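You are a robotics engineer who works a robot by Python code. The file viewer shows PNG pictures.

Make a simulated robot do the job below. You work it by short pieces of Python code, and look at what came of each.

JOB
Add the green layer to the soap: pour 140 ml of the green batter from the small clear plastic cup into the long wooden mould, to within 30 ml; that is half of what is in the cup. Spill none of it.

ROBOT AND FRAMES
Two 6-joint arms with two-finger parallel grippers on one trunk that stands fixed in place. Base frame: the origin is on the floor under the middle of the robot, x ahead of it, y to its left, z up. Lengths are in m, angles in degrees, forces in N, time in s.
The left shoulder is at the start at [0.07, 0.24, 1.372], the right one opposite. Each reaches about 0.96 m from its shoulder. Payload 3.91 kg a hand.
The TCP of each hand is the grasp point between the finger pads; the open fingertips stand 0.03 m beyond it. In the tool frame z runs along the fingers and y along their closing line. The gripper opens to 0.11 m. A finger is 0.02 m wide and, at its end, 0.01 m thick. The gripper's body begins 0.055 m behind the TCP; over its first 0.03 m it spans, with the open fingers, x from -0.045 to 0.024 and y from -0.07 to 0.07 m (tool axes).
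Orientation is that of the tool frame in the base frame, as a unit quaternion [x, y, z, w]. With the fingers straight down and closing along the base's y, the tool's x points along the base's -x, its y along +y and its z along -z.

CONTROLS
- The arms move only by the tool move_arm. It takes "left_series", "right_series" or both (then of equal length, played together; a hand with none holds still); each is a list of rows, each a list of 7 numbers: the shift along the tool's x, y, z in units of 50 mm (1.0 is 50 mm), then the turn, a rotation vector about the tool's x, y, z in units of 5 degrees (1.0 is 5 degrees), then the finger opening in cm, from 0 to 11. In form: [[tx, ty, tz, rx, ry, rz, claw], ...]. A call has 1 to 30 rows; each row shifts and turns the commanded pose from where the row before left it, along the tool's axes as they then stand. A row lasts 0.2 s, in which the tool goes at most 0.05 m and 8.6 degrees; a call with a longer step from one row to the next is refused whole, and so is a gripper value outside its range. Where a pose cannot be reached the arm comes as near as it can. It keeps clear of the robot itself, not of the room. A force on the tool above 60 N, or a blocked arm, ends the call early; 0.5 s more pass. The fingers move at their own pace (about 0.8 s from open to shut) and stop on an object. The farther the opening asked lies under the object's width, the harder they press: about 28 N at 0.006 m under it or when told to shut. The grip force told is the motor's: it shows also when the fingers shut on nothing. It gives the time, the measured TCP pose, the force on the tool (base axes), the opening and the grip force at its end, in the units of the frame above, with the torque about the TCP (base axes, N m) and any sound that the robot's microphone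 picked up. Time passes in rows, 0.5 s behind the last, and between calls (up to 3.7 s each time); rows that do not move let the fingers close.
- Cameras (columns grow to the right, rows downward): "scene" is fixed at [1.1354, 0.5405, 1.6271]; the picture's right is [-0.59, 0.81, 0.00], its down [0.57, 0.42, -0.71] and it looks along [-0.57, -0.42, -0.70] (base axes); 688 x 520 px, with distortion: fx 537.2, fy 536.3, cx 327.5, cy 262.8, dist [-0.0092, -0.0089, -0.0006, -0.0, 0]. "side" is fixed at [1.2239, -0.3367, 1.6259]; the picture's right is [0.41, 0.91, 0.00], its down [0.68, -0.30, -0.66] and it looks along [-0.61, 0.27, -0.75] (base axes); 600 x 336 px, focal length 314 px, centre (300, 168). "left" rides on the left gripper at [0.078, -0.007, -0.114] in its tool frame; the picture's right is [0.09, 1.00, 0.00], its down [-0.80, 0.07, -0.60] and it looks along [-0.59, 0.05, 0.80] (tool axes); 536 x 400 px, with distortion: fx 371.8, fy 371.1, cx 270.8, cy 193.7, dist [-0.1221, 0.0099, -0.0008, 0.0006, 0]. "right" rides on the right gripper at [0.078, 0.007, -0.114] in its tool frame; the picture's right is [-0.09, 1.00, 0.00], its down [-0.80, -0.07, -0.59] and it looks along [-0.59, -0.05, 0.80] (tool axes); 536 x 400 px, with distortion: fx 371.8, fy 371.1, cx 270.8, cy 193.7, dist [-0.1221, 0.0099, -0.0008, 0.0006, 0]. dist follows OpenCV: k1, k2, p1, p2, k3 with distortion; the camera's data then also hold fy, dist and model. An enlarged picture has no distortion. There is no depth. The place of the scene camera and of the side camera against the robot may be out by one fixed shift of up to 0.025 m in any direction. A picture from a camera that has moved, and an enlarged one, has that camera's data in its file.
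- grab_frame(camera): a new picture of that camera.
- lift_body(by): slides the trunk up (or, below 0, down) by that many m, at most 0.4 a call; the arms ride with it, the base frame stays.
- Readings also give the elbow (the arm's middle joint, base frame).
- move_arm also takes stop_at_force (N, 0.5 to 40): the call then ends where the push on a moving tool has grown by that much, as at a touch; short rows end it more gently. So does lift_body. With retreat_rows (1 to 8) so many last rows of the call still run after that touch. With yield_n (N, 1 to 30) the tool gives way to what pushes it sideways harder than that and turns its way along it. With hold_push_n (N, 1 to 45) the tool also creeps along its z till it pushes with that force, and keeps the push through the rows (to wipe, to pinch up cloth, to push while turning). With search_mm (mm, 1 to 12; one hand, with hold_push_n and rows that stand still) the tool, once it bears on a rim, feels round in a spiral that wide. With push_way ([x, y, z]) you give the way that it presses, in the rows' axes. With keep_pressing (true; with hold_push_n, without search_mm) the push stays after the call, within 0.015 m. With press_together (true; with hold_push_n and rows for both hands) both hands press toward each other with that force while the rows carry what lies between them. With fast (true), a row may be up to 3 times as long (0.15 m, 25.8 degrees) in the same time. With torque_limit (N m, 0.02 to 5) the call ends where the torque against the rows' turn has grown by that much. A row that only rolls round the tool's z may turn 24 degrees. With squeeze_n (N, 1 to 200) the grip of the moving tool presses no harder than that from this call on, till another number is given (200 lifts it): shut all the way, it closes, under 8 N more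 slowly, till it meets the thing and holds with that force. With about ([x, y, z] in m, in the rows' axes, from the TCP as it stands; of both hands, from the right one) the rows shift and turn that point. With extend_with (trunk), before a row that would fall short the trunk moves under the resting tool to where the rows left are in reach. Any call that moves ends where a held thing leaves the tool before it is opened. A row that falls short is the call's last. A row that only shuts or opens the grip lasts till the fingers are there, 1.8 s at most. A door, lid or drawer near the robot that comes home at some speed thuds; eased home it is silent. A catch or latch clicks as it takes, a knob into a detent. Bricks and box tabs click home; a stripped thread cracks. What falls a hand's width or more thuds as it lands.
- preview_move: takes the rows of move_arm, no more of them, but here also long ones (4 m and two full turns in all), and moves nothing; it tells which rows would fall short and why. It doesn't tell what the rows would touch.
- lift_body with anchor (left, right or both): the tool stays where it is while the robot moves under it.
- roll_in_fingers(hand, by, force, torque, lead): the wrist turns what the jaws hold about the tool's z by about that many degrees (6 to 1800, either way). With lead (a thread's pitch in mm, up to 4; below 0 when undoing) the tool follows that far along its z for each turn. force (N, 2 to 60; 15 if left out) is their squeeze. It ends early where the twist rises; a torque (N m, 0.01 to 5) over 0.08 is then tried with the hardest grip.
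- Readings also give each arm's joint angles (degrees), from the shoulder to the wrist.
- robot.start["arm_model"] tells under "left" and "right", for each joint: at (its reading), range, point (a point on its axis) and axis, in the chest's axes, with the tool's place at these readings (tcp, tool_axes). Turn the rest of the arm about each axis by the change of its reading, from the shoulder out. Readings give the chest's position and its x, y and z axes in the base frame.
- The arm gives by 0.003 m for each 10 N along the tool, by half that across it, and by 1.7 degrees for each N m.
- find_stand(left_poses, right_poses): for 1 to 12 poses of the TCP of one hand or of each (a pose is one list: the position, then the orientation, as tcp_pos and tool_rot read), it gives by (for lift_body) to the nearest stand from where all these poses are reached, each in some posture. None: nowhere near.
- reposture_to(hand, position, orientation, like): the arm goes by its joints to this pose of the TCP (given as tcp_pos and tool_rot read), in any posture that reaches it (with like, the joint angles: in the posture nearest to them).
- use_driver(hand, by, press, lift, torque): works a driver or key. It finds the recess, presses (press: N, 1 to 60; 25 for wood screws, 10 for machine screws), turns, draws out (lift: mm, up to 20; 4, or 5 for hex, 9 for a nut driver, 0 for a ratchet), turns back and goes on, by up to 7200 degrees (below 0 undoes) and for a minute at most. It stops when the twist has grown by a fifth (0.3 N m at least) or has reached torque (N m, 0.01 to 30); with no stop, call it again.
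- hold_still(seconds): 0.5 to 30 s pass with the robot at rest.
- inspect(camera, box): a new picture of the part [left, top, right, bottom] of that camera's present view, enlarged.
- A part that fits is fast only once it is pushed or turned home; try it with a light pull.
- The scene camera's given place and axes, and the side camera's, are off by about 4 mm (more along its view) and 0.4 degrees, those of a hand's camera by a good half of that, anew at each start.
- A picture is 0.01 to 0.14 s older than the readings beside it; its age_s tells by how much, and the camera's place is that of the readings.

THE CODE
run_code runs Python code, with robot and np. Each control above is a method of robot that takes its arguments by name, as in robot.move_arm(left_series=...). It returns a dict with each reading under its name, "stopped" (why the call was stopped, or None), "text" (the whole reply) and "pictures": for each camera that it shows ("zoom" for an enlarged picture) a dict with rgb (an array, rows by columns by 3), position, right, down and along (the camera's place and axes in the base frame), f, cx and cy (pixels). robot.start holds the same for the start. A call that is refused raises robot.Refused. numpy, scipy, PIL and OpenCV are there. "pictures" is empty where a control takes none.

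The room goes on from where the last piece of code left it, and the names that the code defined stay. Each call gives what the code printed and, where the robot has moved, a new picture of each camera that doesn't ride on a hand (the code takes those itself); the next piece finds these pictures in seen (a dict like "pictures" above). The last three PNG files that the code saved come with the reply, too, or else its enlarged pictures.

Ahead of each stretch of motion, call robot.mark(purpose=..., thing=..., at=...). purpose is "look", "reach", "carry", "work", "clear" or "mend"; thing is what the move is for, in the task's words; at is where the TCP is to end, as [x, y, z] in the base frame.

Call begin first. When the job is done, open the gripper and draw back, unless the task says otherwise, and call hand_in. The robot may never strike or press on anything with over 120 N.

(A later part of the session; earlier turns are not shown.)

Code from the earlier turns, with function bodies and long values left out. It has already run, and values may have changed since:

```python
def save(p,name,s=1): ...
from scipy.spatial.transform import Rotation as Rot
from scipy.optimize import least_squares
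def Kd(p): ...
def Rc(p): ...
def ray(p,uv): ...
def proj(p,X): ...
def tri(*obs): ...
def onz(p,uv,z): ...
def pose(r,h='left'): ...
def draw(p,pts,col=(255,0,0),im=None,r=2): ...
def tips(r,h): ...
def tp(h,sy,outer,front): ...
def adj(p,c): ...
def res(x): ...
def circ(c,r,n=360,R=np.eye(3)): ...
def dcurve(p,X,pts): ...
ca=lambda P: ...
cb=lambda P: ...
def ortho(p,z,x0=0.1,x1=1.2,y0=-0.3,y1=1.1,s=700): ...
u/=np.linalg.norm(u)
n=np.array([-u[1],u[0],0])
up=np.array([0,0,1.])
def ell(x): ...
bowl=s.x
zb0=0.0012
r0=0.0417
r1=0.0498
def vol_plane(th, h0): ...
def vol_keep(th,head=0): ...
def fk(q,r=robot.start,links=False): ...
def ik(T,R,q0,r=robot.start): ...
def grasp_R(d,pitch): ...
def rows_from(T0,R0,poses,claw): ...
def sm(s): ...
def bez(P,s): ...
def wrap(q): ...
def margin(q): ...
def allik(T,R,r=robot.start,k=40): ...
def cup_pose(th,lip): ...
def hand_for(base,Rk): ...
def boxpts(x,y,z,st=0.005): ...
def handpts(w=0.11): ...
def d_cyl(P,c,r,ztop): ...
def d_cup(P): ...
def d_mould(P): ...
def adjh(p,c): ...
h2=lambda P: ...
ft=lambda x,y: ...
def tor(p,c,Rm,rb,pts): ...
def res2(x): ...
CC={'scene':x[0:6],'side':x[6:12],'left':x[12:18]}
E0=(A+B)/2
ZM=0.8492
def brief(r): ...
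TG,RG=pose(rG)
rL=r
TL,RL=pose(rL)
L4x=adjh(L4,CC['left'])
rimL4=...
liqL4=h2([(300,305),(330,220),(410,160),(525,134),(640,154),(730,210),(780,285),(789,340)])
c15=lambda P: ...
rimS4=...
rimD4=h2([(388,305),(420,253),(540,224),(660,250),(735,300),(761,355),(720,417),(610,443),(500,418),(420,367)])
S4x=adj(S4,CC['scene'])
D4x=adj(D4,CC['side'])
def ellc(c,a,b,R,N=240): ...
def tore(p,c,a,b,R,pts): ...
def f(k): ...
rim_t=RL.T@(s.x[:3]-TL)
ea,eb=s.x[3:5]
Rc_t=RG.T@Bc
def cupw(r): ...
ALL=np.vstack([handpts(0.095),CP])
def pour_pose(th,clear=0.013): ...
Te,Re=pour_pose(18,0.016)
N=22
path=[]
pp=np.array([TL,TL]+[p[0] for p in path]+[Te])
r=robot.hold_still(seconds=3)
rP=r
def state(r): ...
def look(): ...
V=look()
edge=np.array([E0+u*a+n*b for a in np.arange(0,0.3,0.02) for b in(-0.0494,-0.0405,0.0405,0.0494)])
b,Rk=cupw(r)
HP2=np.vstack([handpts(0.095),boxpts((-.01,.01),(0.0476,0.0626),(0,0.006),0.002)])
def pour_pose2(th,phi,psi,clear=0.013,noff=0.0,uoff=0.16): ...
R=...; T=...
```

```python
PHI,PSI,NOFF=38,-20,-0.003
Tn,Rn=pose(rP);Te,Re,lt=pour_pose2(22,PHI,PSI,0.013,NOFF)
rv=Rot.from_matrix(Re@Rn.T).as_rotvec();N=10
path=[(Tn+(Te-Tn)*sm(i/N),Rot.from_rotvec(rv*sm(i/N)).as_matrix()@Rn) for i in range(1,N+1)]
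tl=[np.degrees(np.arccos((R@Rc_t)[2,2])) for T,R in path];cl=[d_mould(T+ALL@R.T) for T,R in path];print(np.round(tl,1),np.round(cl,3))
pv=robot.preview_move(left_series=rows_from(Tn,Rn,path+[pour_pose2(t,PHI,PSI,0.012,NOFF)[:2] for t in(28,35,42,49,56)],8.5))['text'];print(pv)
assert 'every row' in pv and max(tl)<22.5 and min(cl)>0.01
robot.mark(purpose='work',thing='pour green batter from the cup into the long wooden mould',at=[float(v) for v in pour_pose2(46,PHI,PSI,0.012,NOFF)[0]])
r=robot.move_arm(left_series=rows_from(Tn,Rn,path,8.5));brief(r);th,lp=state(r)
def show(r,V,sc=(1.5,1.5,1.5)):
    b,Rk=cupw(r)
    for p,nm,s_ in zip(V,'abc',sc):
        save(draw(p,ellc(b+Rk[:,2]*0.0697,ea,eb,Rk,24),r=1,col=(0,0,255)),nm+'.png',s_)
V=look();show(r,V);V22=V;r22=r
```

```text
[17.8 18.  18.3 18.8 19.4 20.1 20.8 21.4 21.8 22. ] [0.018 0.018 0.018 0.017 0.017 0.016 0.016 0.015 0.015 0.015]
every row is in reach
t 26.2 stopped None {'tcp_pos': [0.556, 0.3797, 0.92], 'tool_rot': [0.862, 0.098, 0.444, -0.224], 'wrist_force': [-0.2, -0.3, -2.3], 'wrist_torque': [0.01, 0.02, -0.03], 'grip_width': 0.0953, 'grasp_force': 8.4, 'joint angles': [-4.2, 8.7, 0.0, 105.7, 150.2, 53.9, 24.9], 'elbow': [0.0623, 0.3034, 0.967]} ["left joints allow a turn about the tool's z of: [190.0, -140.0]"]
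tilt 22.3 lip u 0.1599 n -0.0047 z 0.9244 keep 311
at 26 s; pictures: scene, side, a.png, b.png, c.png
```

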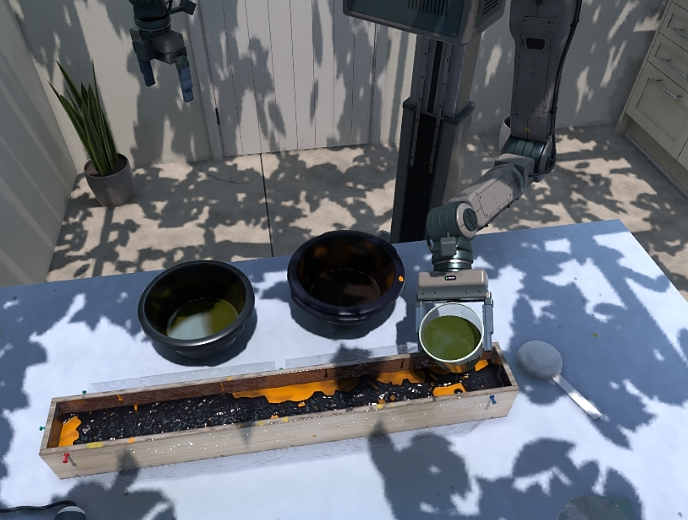

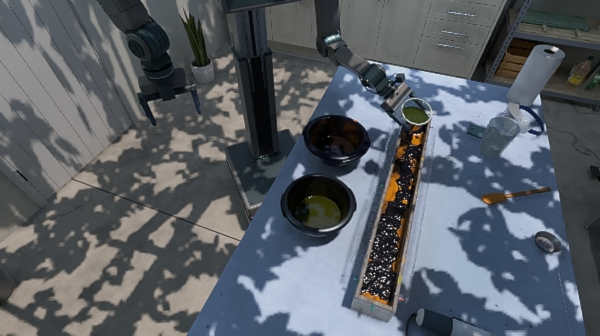

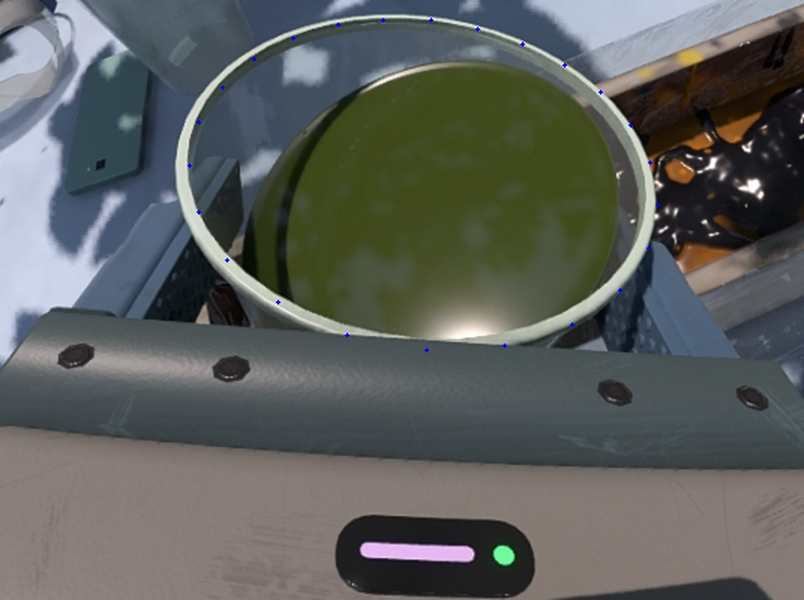

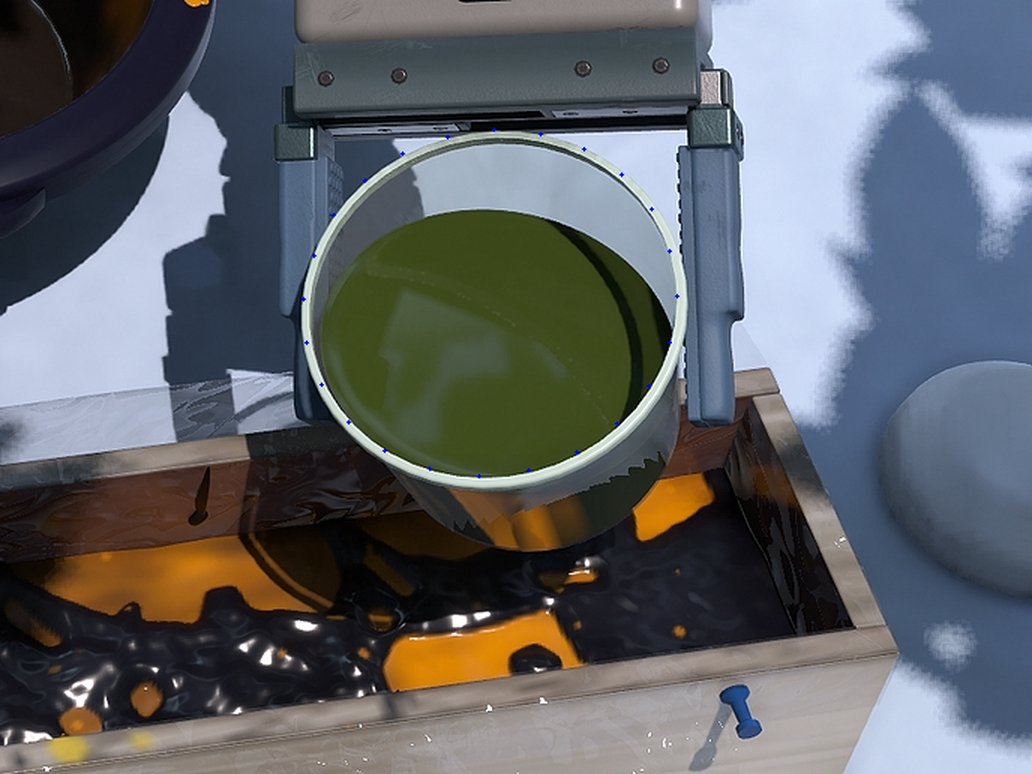

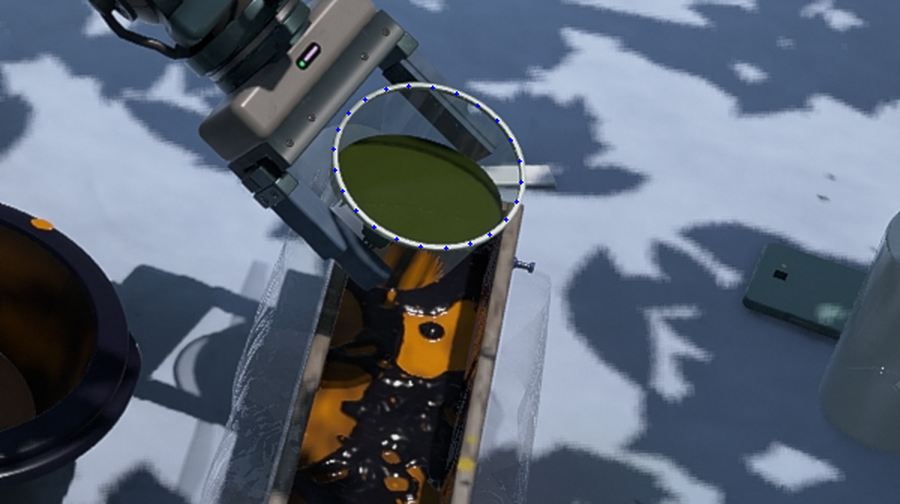

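```python
Tcmd,Rcmd=Te,Re
def tilt_to(a,b,N,extra=0):
    global Tcmd,Rcmd
    w=np.minimum(1,np.minimum(np.arange(1,N+1),np.arange(N,0,-1))/3);ths=a+(b-a)*np.cumsum(w)/w.sum()
    path=[pour_pose2(t,PHI,PSI,0.012,NOFF)[:2] for t in list(ths)+[b]*extra]
    rows=rows_from(Tcmd,Rcmd,path,8.5);Tcmd,Rcmd=path[-1]
    return robot.move_arm(left_series=rows)
robot.mark(purpose='work',thing='pour green batter from the cup into the long wooden mould',at=[float(v) for v in pour_pose2(43,PHI,PSI,0.012,NOFF)[0]])
r=tilt_to(22,43,28);brief(r);th,lp=state(r)
V=look();show(r,V);V43=V;r43=r
```

```text
t 31.9 stopped None {'tcp_pos': [0.5603, 0.3776, 0.9251], 'tool_rot': [0.9, 0.023, 0.308, -0.309], 'wrist_force': [0.0, 0.6, -2.8], 'wrist_torque': [0.02, 0.01, 0.01], 'grip_width': 0.0954, 'grasp_force': 8.5, 'joint angles': [1.9, 5.1, 0.0, 104.2, 147.1, 70.3, 5.7], 'elbow': [0.1019, 0.2774, 0.9639]} ["left joints allow a turn about the tool's z of: [170.0, -160.0]"]
tilt 43.0 lip u 0.1619 n -0.0042 z 0.9056 keep 154
at 32 s; pictures: scene, side, a.png, b.png, c.png
```

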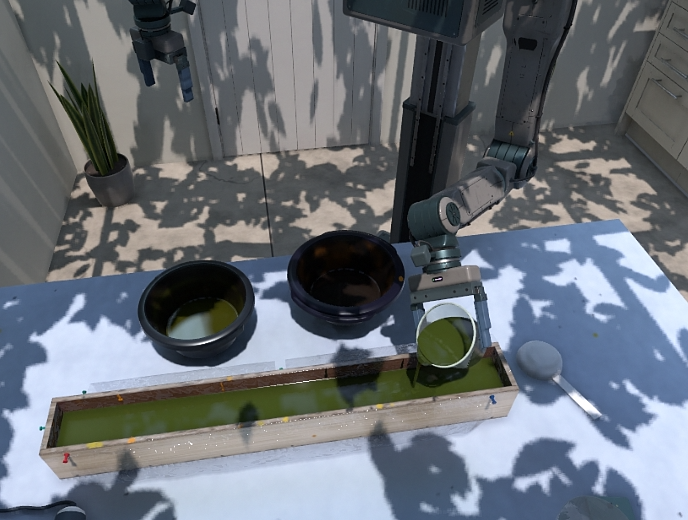

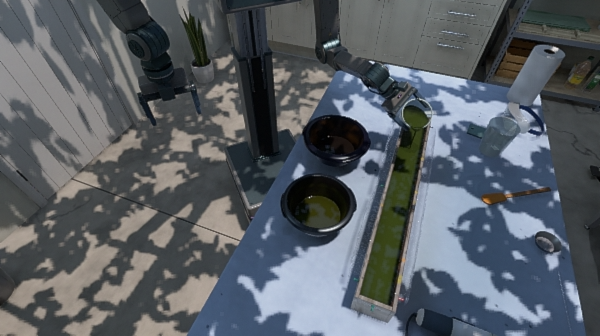

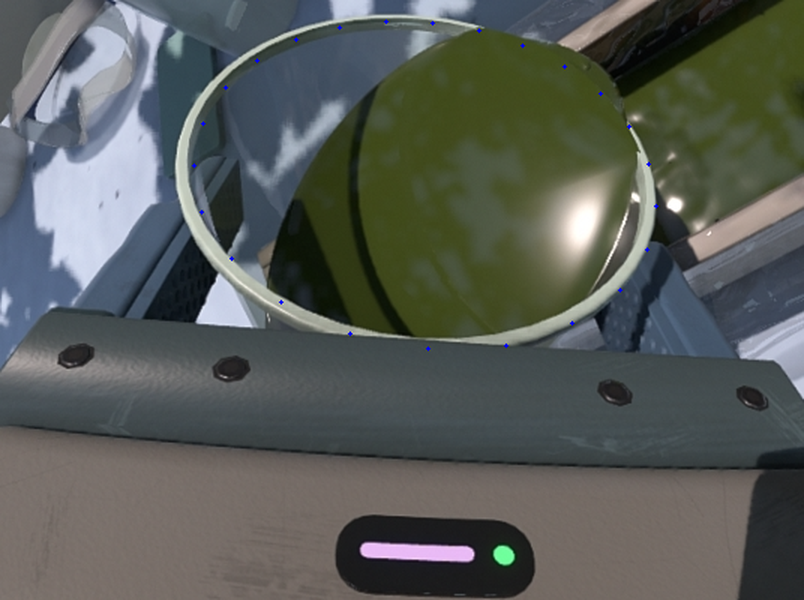

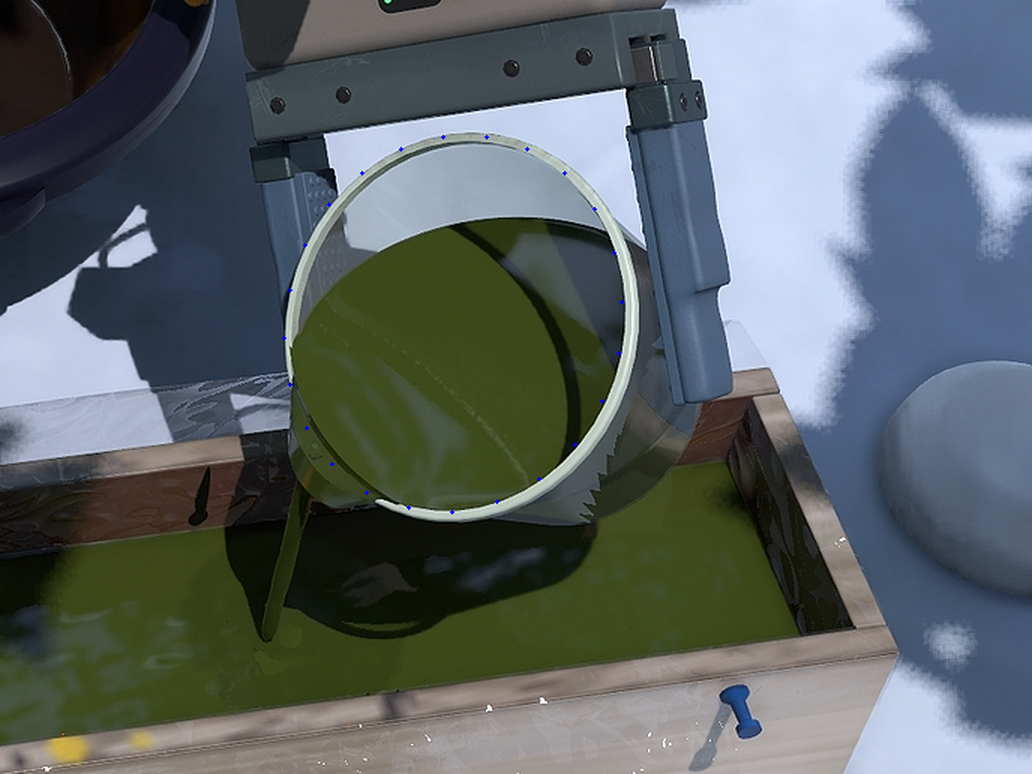

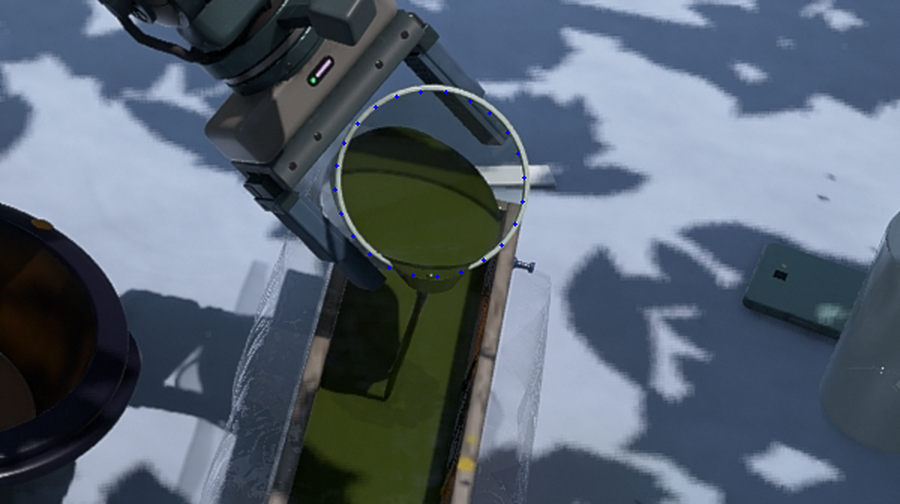

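```python
r=robot.hold_still(seconds=3);brief(r);th,lp=state(r)
V=look();V43b=V;r43b=r
for p,nm in zip(V,'abc'): save(p,nm+'.png',2)
```

```text
t 34.9 stopped None {'tcp_pos': [0.5602, 0.3777, 0.9247], 'tool_rot': [0.9, 0.023, 0.308, -0.309], 'wrist_force': [-0.1, 0.3, -2.2], 'mean force': [-0.01, 0.02, -1.95], 'wrist_torque': [-0.01, -0.01, 0.0], 'grip_width': 0.0953, 'grasp_force': 8.4, 'joint angles': [2.0, 5.1, 0.0, 104.2, 147.1, 70.4, 5.6], 'elbow': [0.1019, 0.2774, 0.9639]} []
tilt 43.0 lip u 0.1617 n -0.0042 z 0.9052 keep 154
at 35 s; pictures: scene, side, a.png, b.png, c.png
```

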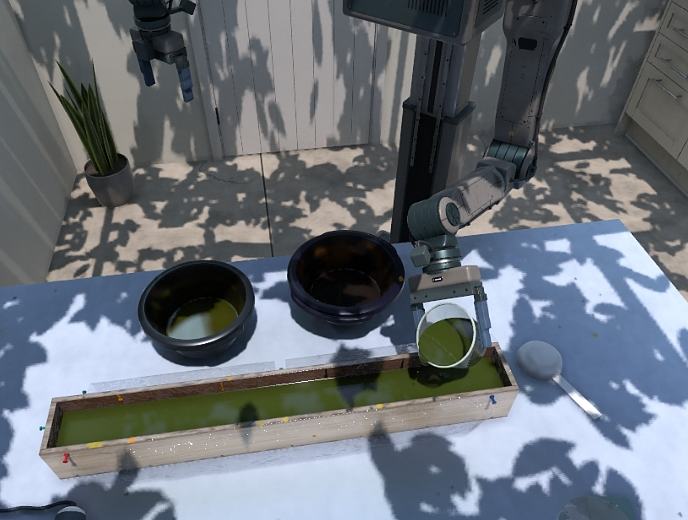

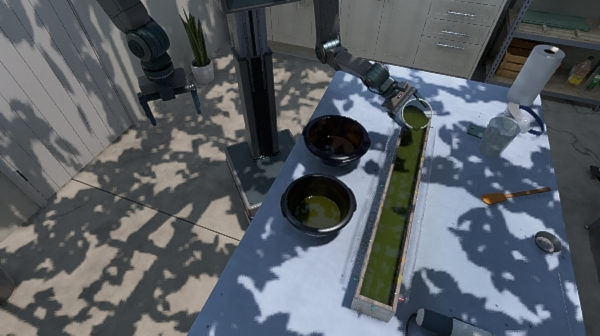

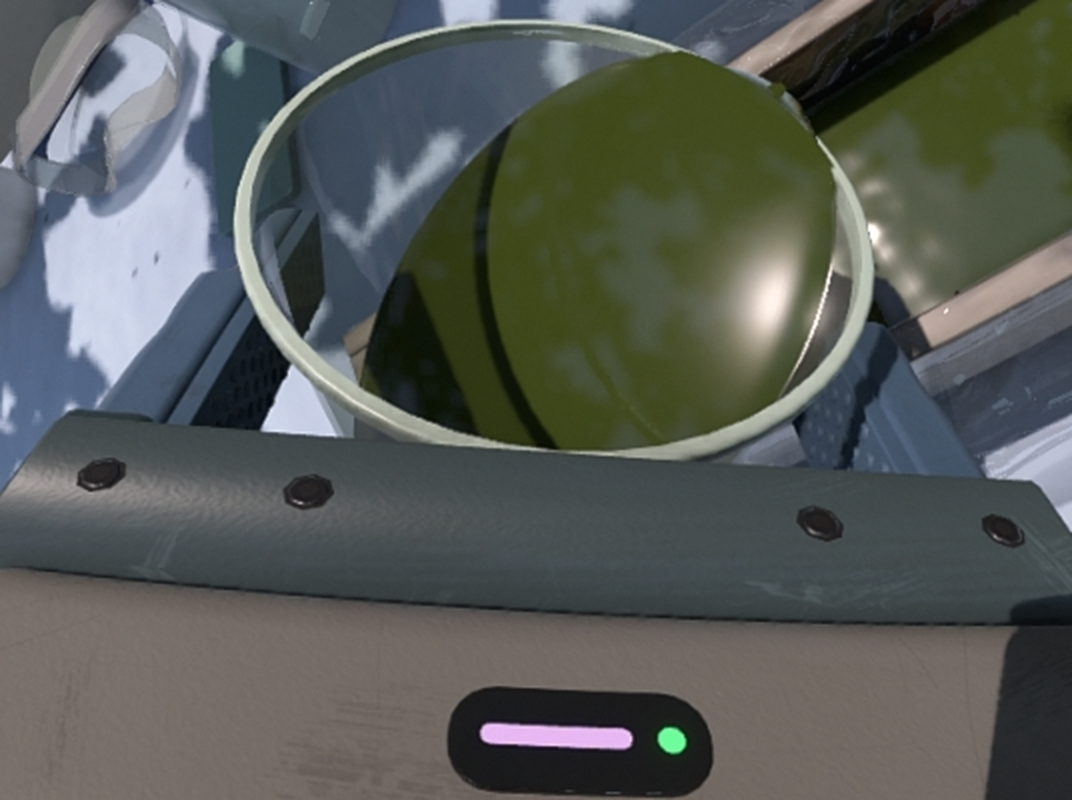

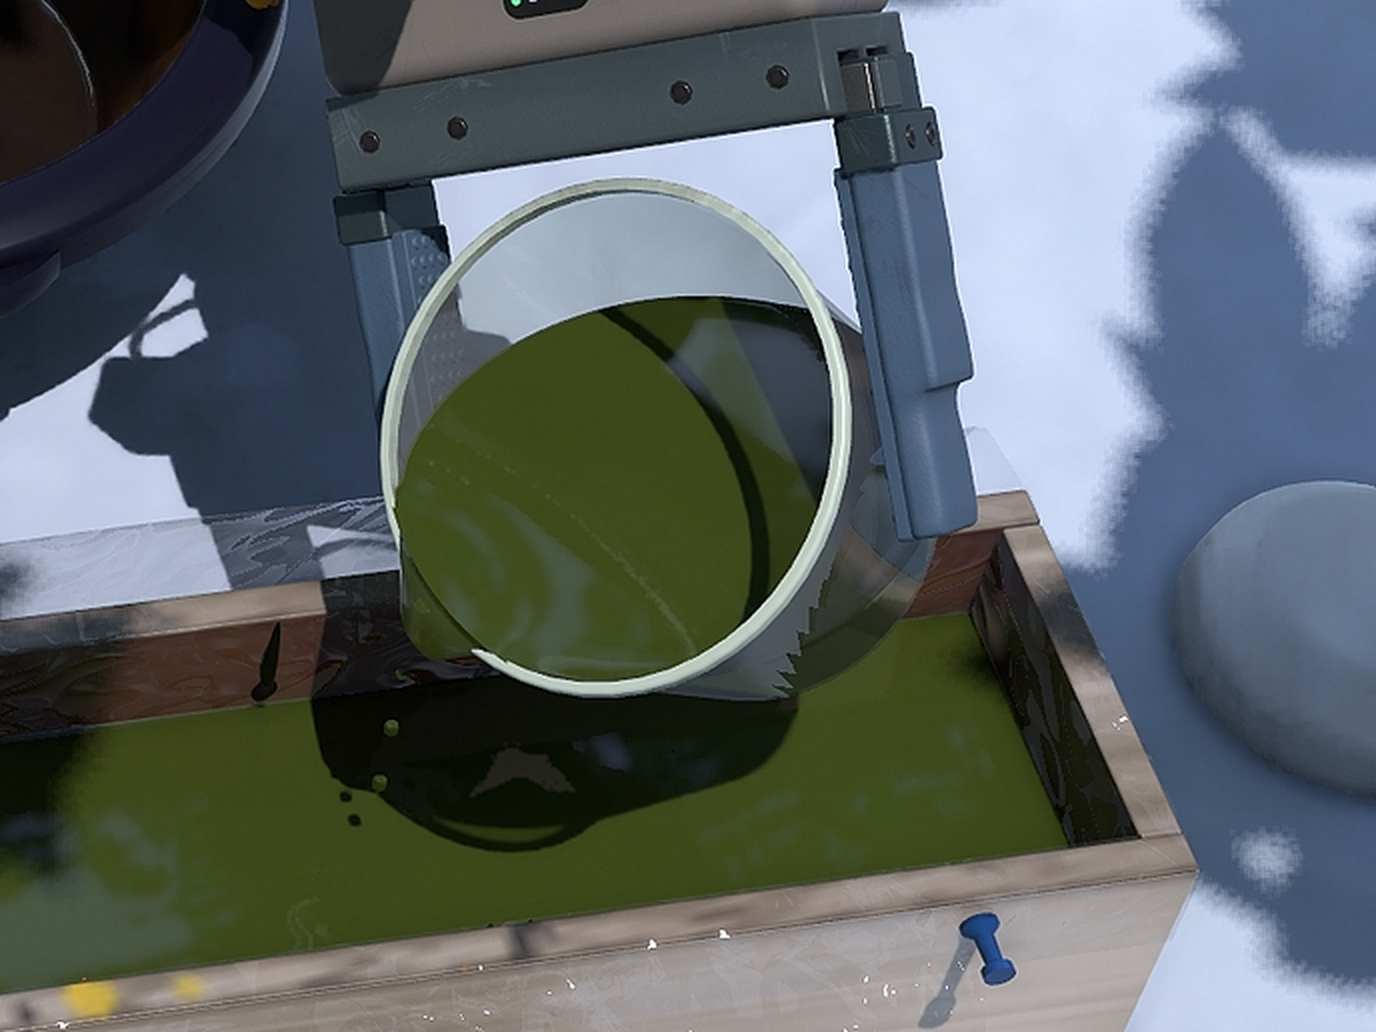

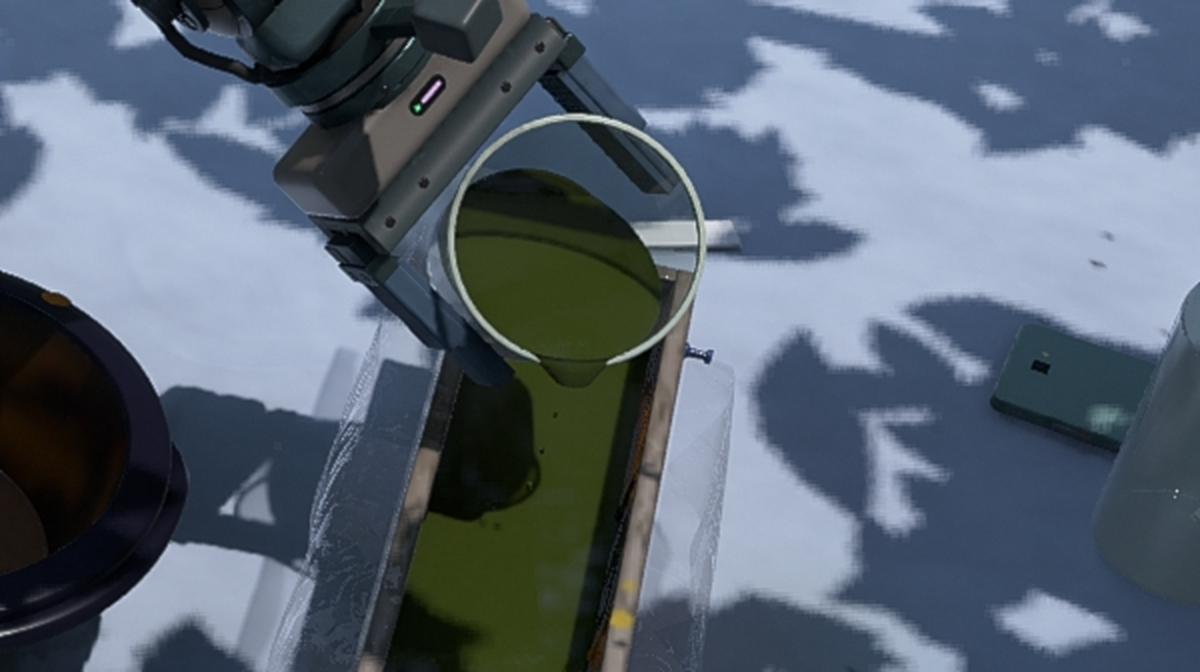

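```python
def fitvol(r,obs,verbose=True):
    b,Rk=cupw(r);c0=b+Rk[:,2]*0.0697
    def f(k):
        R=Rk@Rot.from_rotvec([k[5],k[6],0]).as_matrix()
        return np.r_[np.concatenate([tore(p,k[:3],k[3],k[4],R,ri) for p,ri,li in obs])*1000,k[5:7]/0.03,(k[3]-ea)*3000,(k[4]-eb)*3000]
    k=least_squares(f,[*c0,ea,eb,0,0],x_scale=0.01).x;R=Rk@Rot.from_rotvec([k[5],k[6],0]).as_matrix()
    th=np.degrees(np.arccos(R[2,2]));out=[]
    for p,ri,li in obs:
        c=least_squares(lambda c:np.r_[tore(p,c,k[3],k[4],R,ri)*1000,(c-k[:3])*300],k[:3],x_scale=0.01).x
        base=c-R[:,2]*0.0697;t=np.linspace(0,2*np.pi,240,endpoint=False);sc=np.sqrt(k[3]*k[4])
        e=np.c_[np.cos(t)*k[3]/0.0513,np.sin(t)*k[4]/0.0513,0*t]
        Pb=base+(e*r0+[0,0,zb0])@R.T;Pt=base+(e*r1+[0,0,0.070])@R.T
        def outline(z): s=(z-Pb[:,2])/(Pt[:,2]-Pb[:,2]);return Pb+(Pt-Pb)*s[:,None]
        s=least_squares(lambda z:dcurve(p,outline(z[0]),li),[min(Pt[:,2].min(),c[2]-0.03)],x_scale=0.01)
        h0=(s.x[0]-base[2])/R[2,2];out.append(vol_plane(th,h0))
        if verbose: print('  tilt %.1f h0 %.4f head %.4f vol %.0f rms %.1f'%(th,h0,s.x[0]-Pt[:,2].min(),out[-1],np.sqrt((s.fun**2).mean())))
    return out
print('full, upright');fitvol(rL,[(L4x,rimL4,liqL4),(S4x,rimS4,c15([(290,440),(350,395),(430,382),(520,398),(600,441),(665,505),(692,570),(530,697),(430,678)])),(D4x,rimD4,h2([(420,332),(470,308),(530,302),(600,314),(670,350),(710,392),(580,492),(650,480)]))])
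print('full, 22');fitvol(r22,[(V22[0],rimL4,c15([(247,230),(290,145),(360,88),(460,61),(550,80),(605,135),(619,200),(605,270)])),
 (V22[1],c15([(301,320),(325,220),(400,152),(500,129),(600,158),(665,220),(688,300),(665,385),(590,462),(480,490),(380,462),(322,400)]),c15([(335,285),(400,225),(480,209),(560,222),(630,270),(668,325)]))])
rimL5=np.delete(rimL4,[6,7],0)
print('43');fitvol(r43b,[(V43b[0],rimL5,h2([(362,375),(390,280),(440,195),(510,122),(580,76),(640,56),(836,230),(822,315),(790,388)])),
 (V43b[1],h2([(381,460),(405,335),(490,225),(620,177),(740,208),(820,295),(852,420),(825,550),(740,650),(610,698),(510,675)]),h2([(410,450),(470,375),(560,320),(680,295),(780,302)])),
 (V43b[2],h2([(447,235),(480,152),(575,113),(670,152),(707,245),(675,325),(500,340),(460,293)]),h2([(470,182),(525,168),(580,185),(630,225),(658,275),(660,310)]))])
```

```text
full, upright
  tilt 0.8 h0 0.0464 head -0.0228 vol 280 rms 0.4
  tilt 0.8 h0 0.0472 head -0.0221 vol 285 rms 3.3
  tilt 0.8 h0 0.0463 head -0.0230 vol 279 rms 1.5
full, 22
  tilt 23.0 h0 0.0459 head -0.0030 vol 280 rms 0.9
  tilt 23.0 h0 0.0456 head -0.0033 vol 278 rms 1.2
43
  tilt 43.2 h0 0.0304 head 0.0046 vol 189 rms 1.6
  tilt 43.2 h0 0.0312 head 0.0053 vol 194 rms 0.8
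  tilt 43.2 h0 0.0310 head 0.0051 vol 193 rms 1.4
at 35 s; pictures: none, as the robot has not moved
```

```python
H=0.070
print([(t,round(vol_keep(t+0.2,0.0048))) for t in(43,48,49,50)])
robot.mark(purpose='work',thing='pour green batter from the cup into the long wooden mould',at=[float(v) for v in pour_pose2(49.2,PHI,PSI,0.012,NOFF)[0]])
r=tilt_to(43,49.2,9);brief(r)
r=robot.hold_still(seconds=3);brief(r);th,lp=state(r)
V=look();V49=V;r49=r
for p,nm in zip(V,'abc'): save(p,nm+'.png',2)
```

```text
[(43, 185), (48, 149), (49, 142), (50, 136)]
t 37.1 stopped None {'tcp_pos': [0.5629, 0.3778, 0.927], 'tool_rot': [0.906, -0.001, 0.263, -0.333], 'wrist_force': [-0.2, 0.4, -1.2], 'wrist_torque': [-0.01, 0.02, 0.04], 'grip_width': 0.0953, 'grasp_force': 8.4, 'joint angles': [4.1, 4.0, 0.0, 102.9, 145.0, 74.8, 0.4], 'elbow': [0.1191, 0.269, 0.9662]} ["left joints allow a turn about the tool's z of: [170.0, -170.0]"]
t 40.2 stopped None {'tcp_pos': [0.5629, 0.3776, 0.927], 'tool_rot': [0.906, -0.001, 0.263, -0.333], 'wrist_force': [0.2, -0.4, -1.0], 'mean force': [-0.13, 0.12, -1.59], 'wrist_torque': [-0.03, 0.02, -0.04], 'grip_width': 0.0953, 'grasp_force': 8.0, 'joint angles': [4.1, 4.0, 0.0, 102.9, 144.9, 74.8, 0.4], 'elbow': [0.1188, 0.2696, 0.9656]} []
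tilt 49.5 lip u 0.1612 n -0.0031 z 0.9005 keep 107
at 40 s; pictures: scene, side, a.png, b.png, c.png
```

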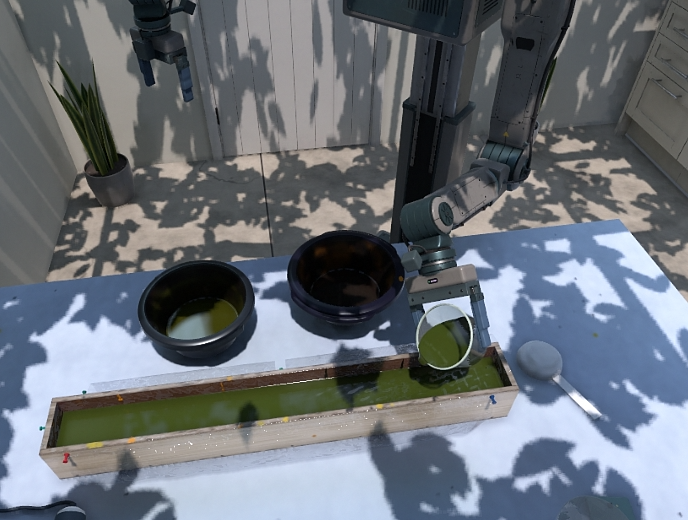

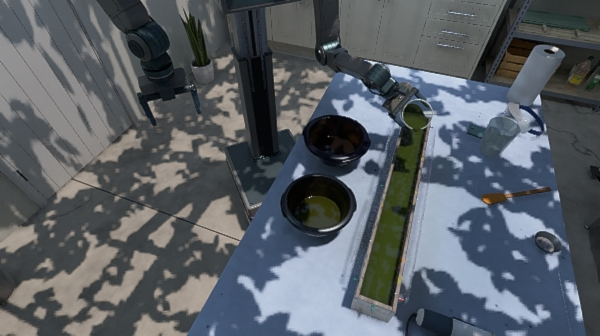

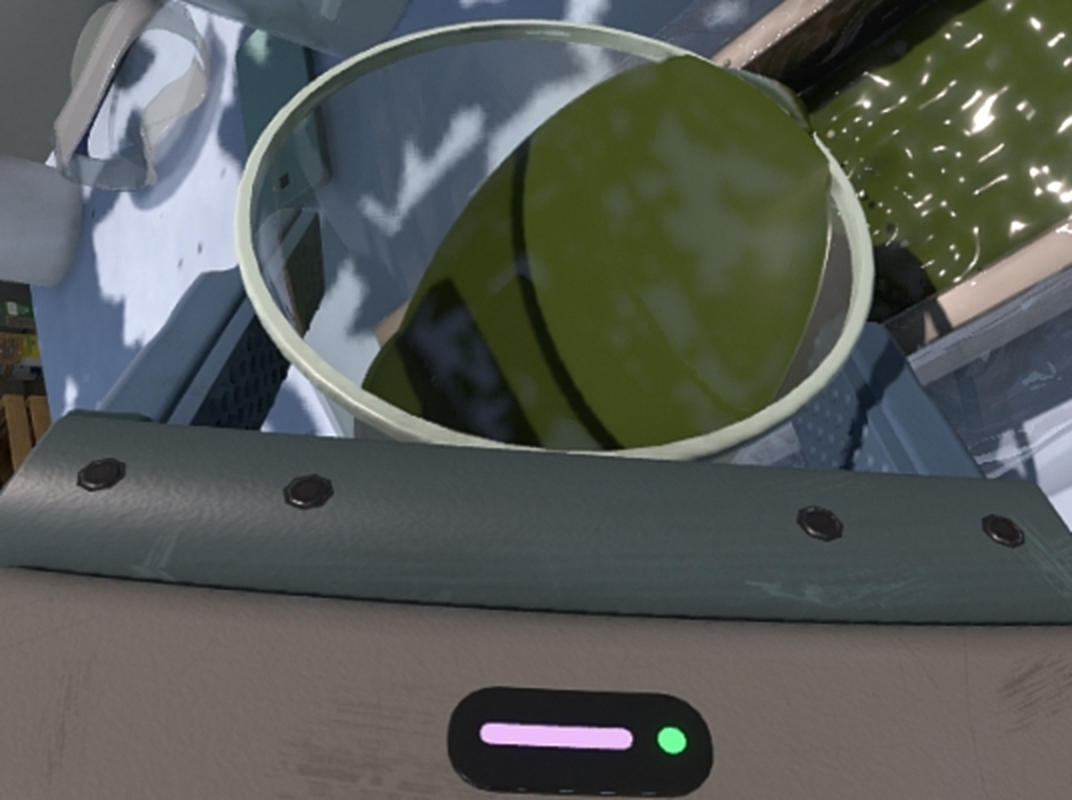

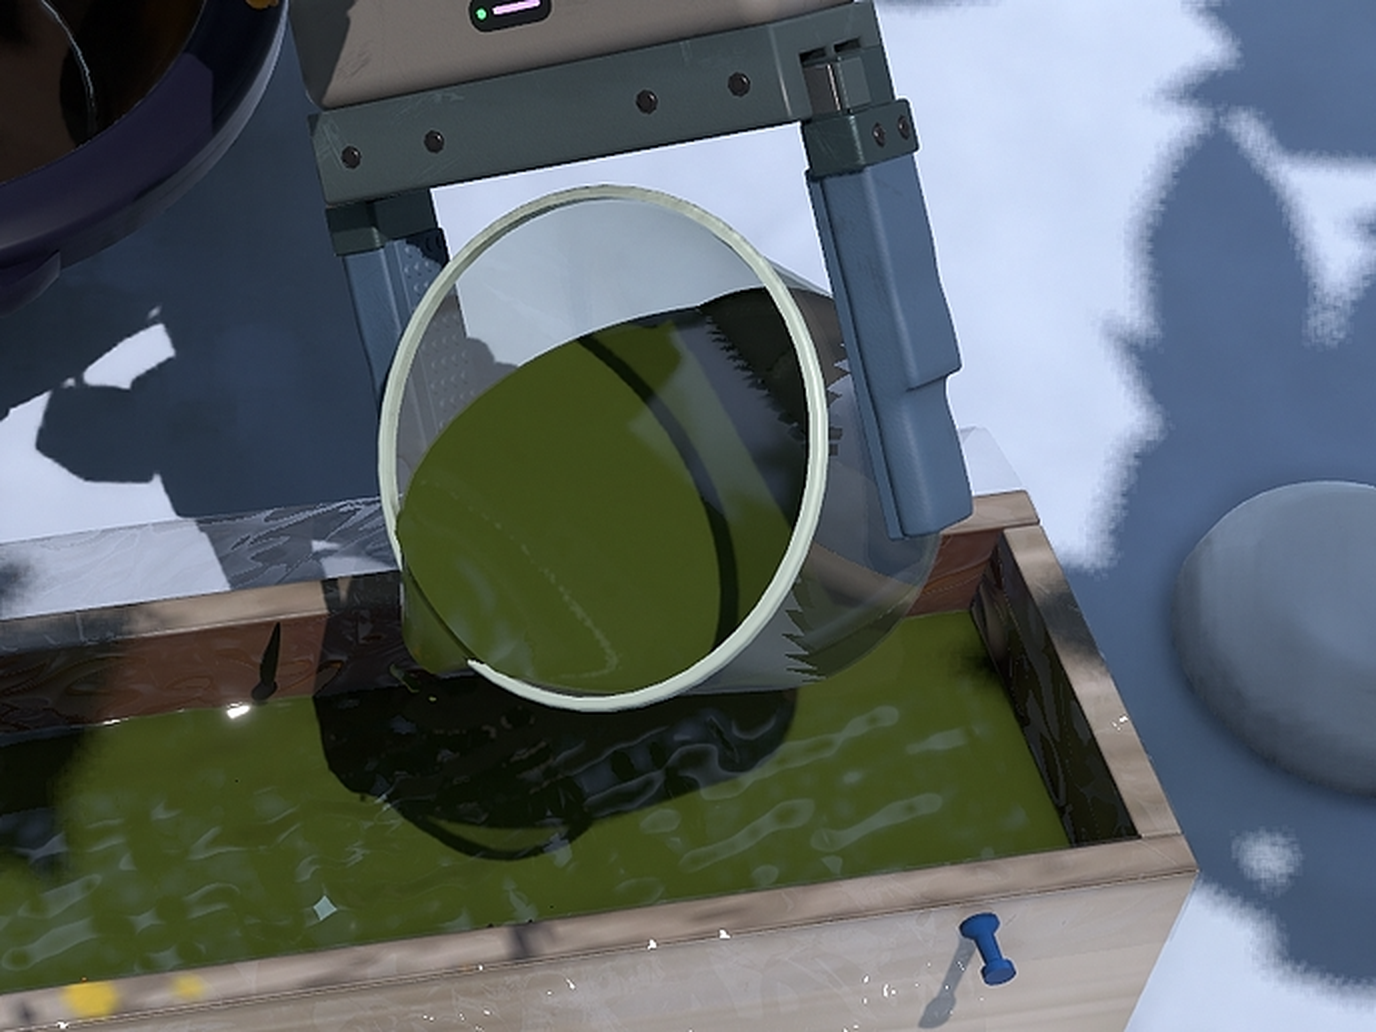

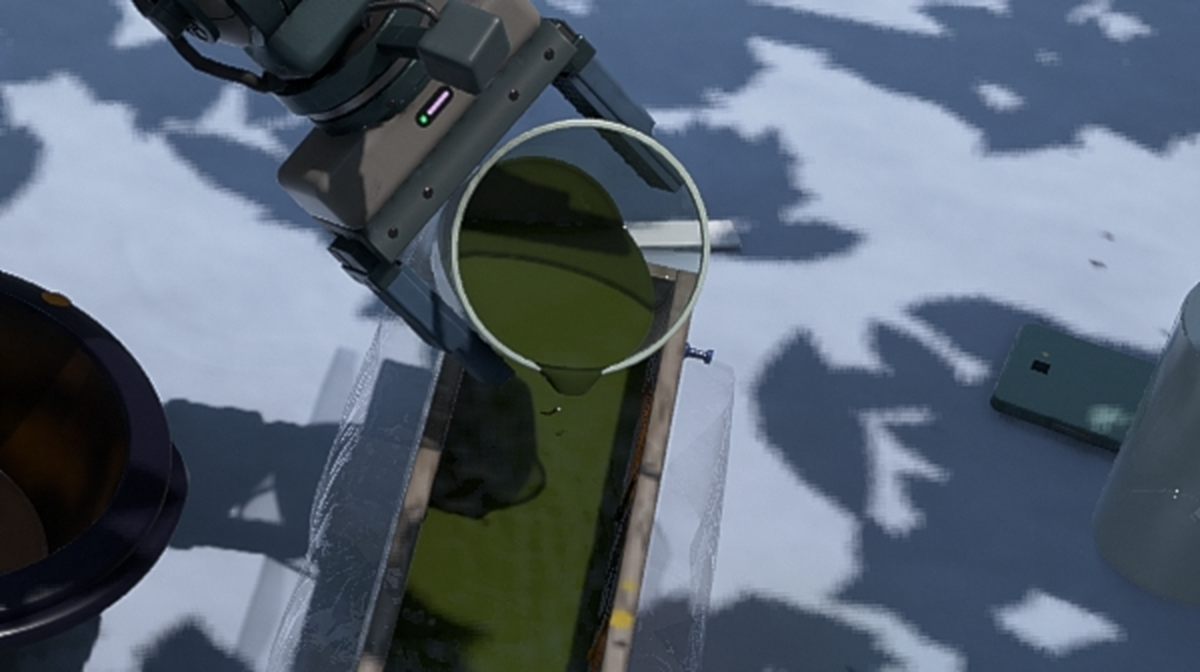

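```python
fitvol(r49,[(V49[0],rimL5+[0.5,0],h2([(402,325),(430,260),(475,192),(530,134),(590,88),(645,62),(831,230),(815,305),(780,390)])),
 (V49[1],h2([(378,460),(403,335),(485,225),(605,183),(715,215),(795,298),(830,420),(808,555),(730,662),(605,712),(505,688)]),h2([(415,470),(470,400),(560,345),(620,323),(680,310)])),
 (V49[2],h2([(450,242),(484,158),(580,119),(675,158),(711,250),(678,331),(505,349),(463,300)]),h2([(630,238),(646,265),(654,300),(645,335)]))]);
```

```text
tilt 49.4 h0 0.0185 head 0.0036 vol 137 rms 1.1
  tilt 49.4 h0 0.0195 head 0.0042 vol 142 rms 1.3
  tilt 49.4 h0 0.0163 head 0.0021 vol 127 rms 0.3
at 40 s; pictures: none, as the robot has not moved
```

```python
robot.mark(purpose='work',thing='end the pour of green batter over the long wooden mould',at=[float(v) for v in pour_pose2(8,PHI,PSI,0.02,NOFF)[0]])
N=12;path=[pour_pose2(49.2+(8-49.2)*sm(i/N),PHI,PSI,0.012+0.008*sm(i/N),NOFF)[:2] for i in range(1,N+1)]
r=robot.move_arm(left_series=rows_from(Tcmd,Rcmd,path,8.5));Tcmd,Rcmd=path[-1];brief(r)
r=robot.hold_still(seconds=2);brief(r);state(r)
V=look();V8=V;r8=r
for p,nm in zip(V,'abc'): save(p,nm+'.png',2)
```

```text
t 43.4 stopped None {'tcp_pos': [0.56, 0.3795, 0.9169], 'tool_rot': [0.819, 0.148, 0.529, -0.165], 'wrist_force': [0.0, -0.7, -1.4], 'wrist_torque': [-0.06, 0.0, 0.0], 'grip_width': 0.0949, 'grasp_force': 7.8, 'joint angles': [-6.8, 9.8, 0.0, 103.8, 145.8, 41.2, 41.3], 'elbow': [0.0446, 0.3106, 0.9686]} ["left joints allow a turn about the tool's z of: [210.0, -130.0]"]
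t 45.4 stopped None {'tcp_pos': [0.5598, 0.3796, 0.9168], 'tool_rot': [0.819, 0.148, 0.529, -0.165], 'wrist_force': [1.3, 0.6, -0.7], 'mean force': [-0.13, 0.1, -1.41], 'wrist_torque': [0.0, 0.04, 0.02], 'grip_width': 0.0949, 'grasp_force': 7.5, 'joint angles': [-6.8, 9.8, 0.0, 103.8, 145.9, 41.3, 41.3], 'elbow': [0.0446, 0.3106, 0.9686]} []
tilt 8.2 lip u 0.1600 n -0.0039 z 0.9372 keep 399
at 45 s; pictures: scene, side, a.png, b.png, c.png
```

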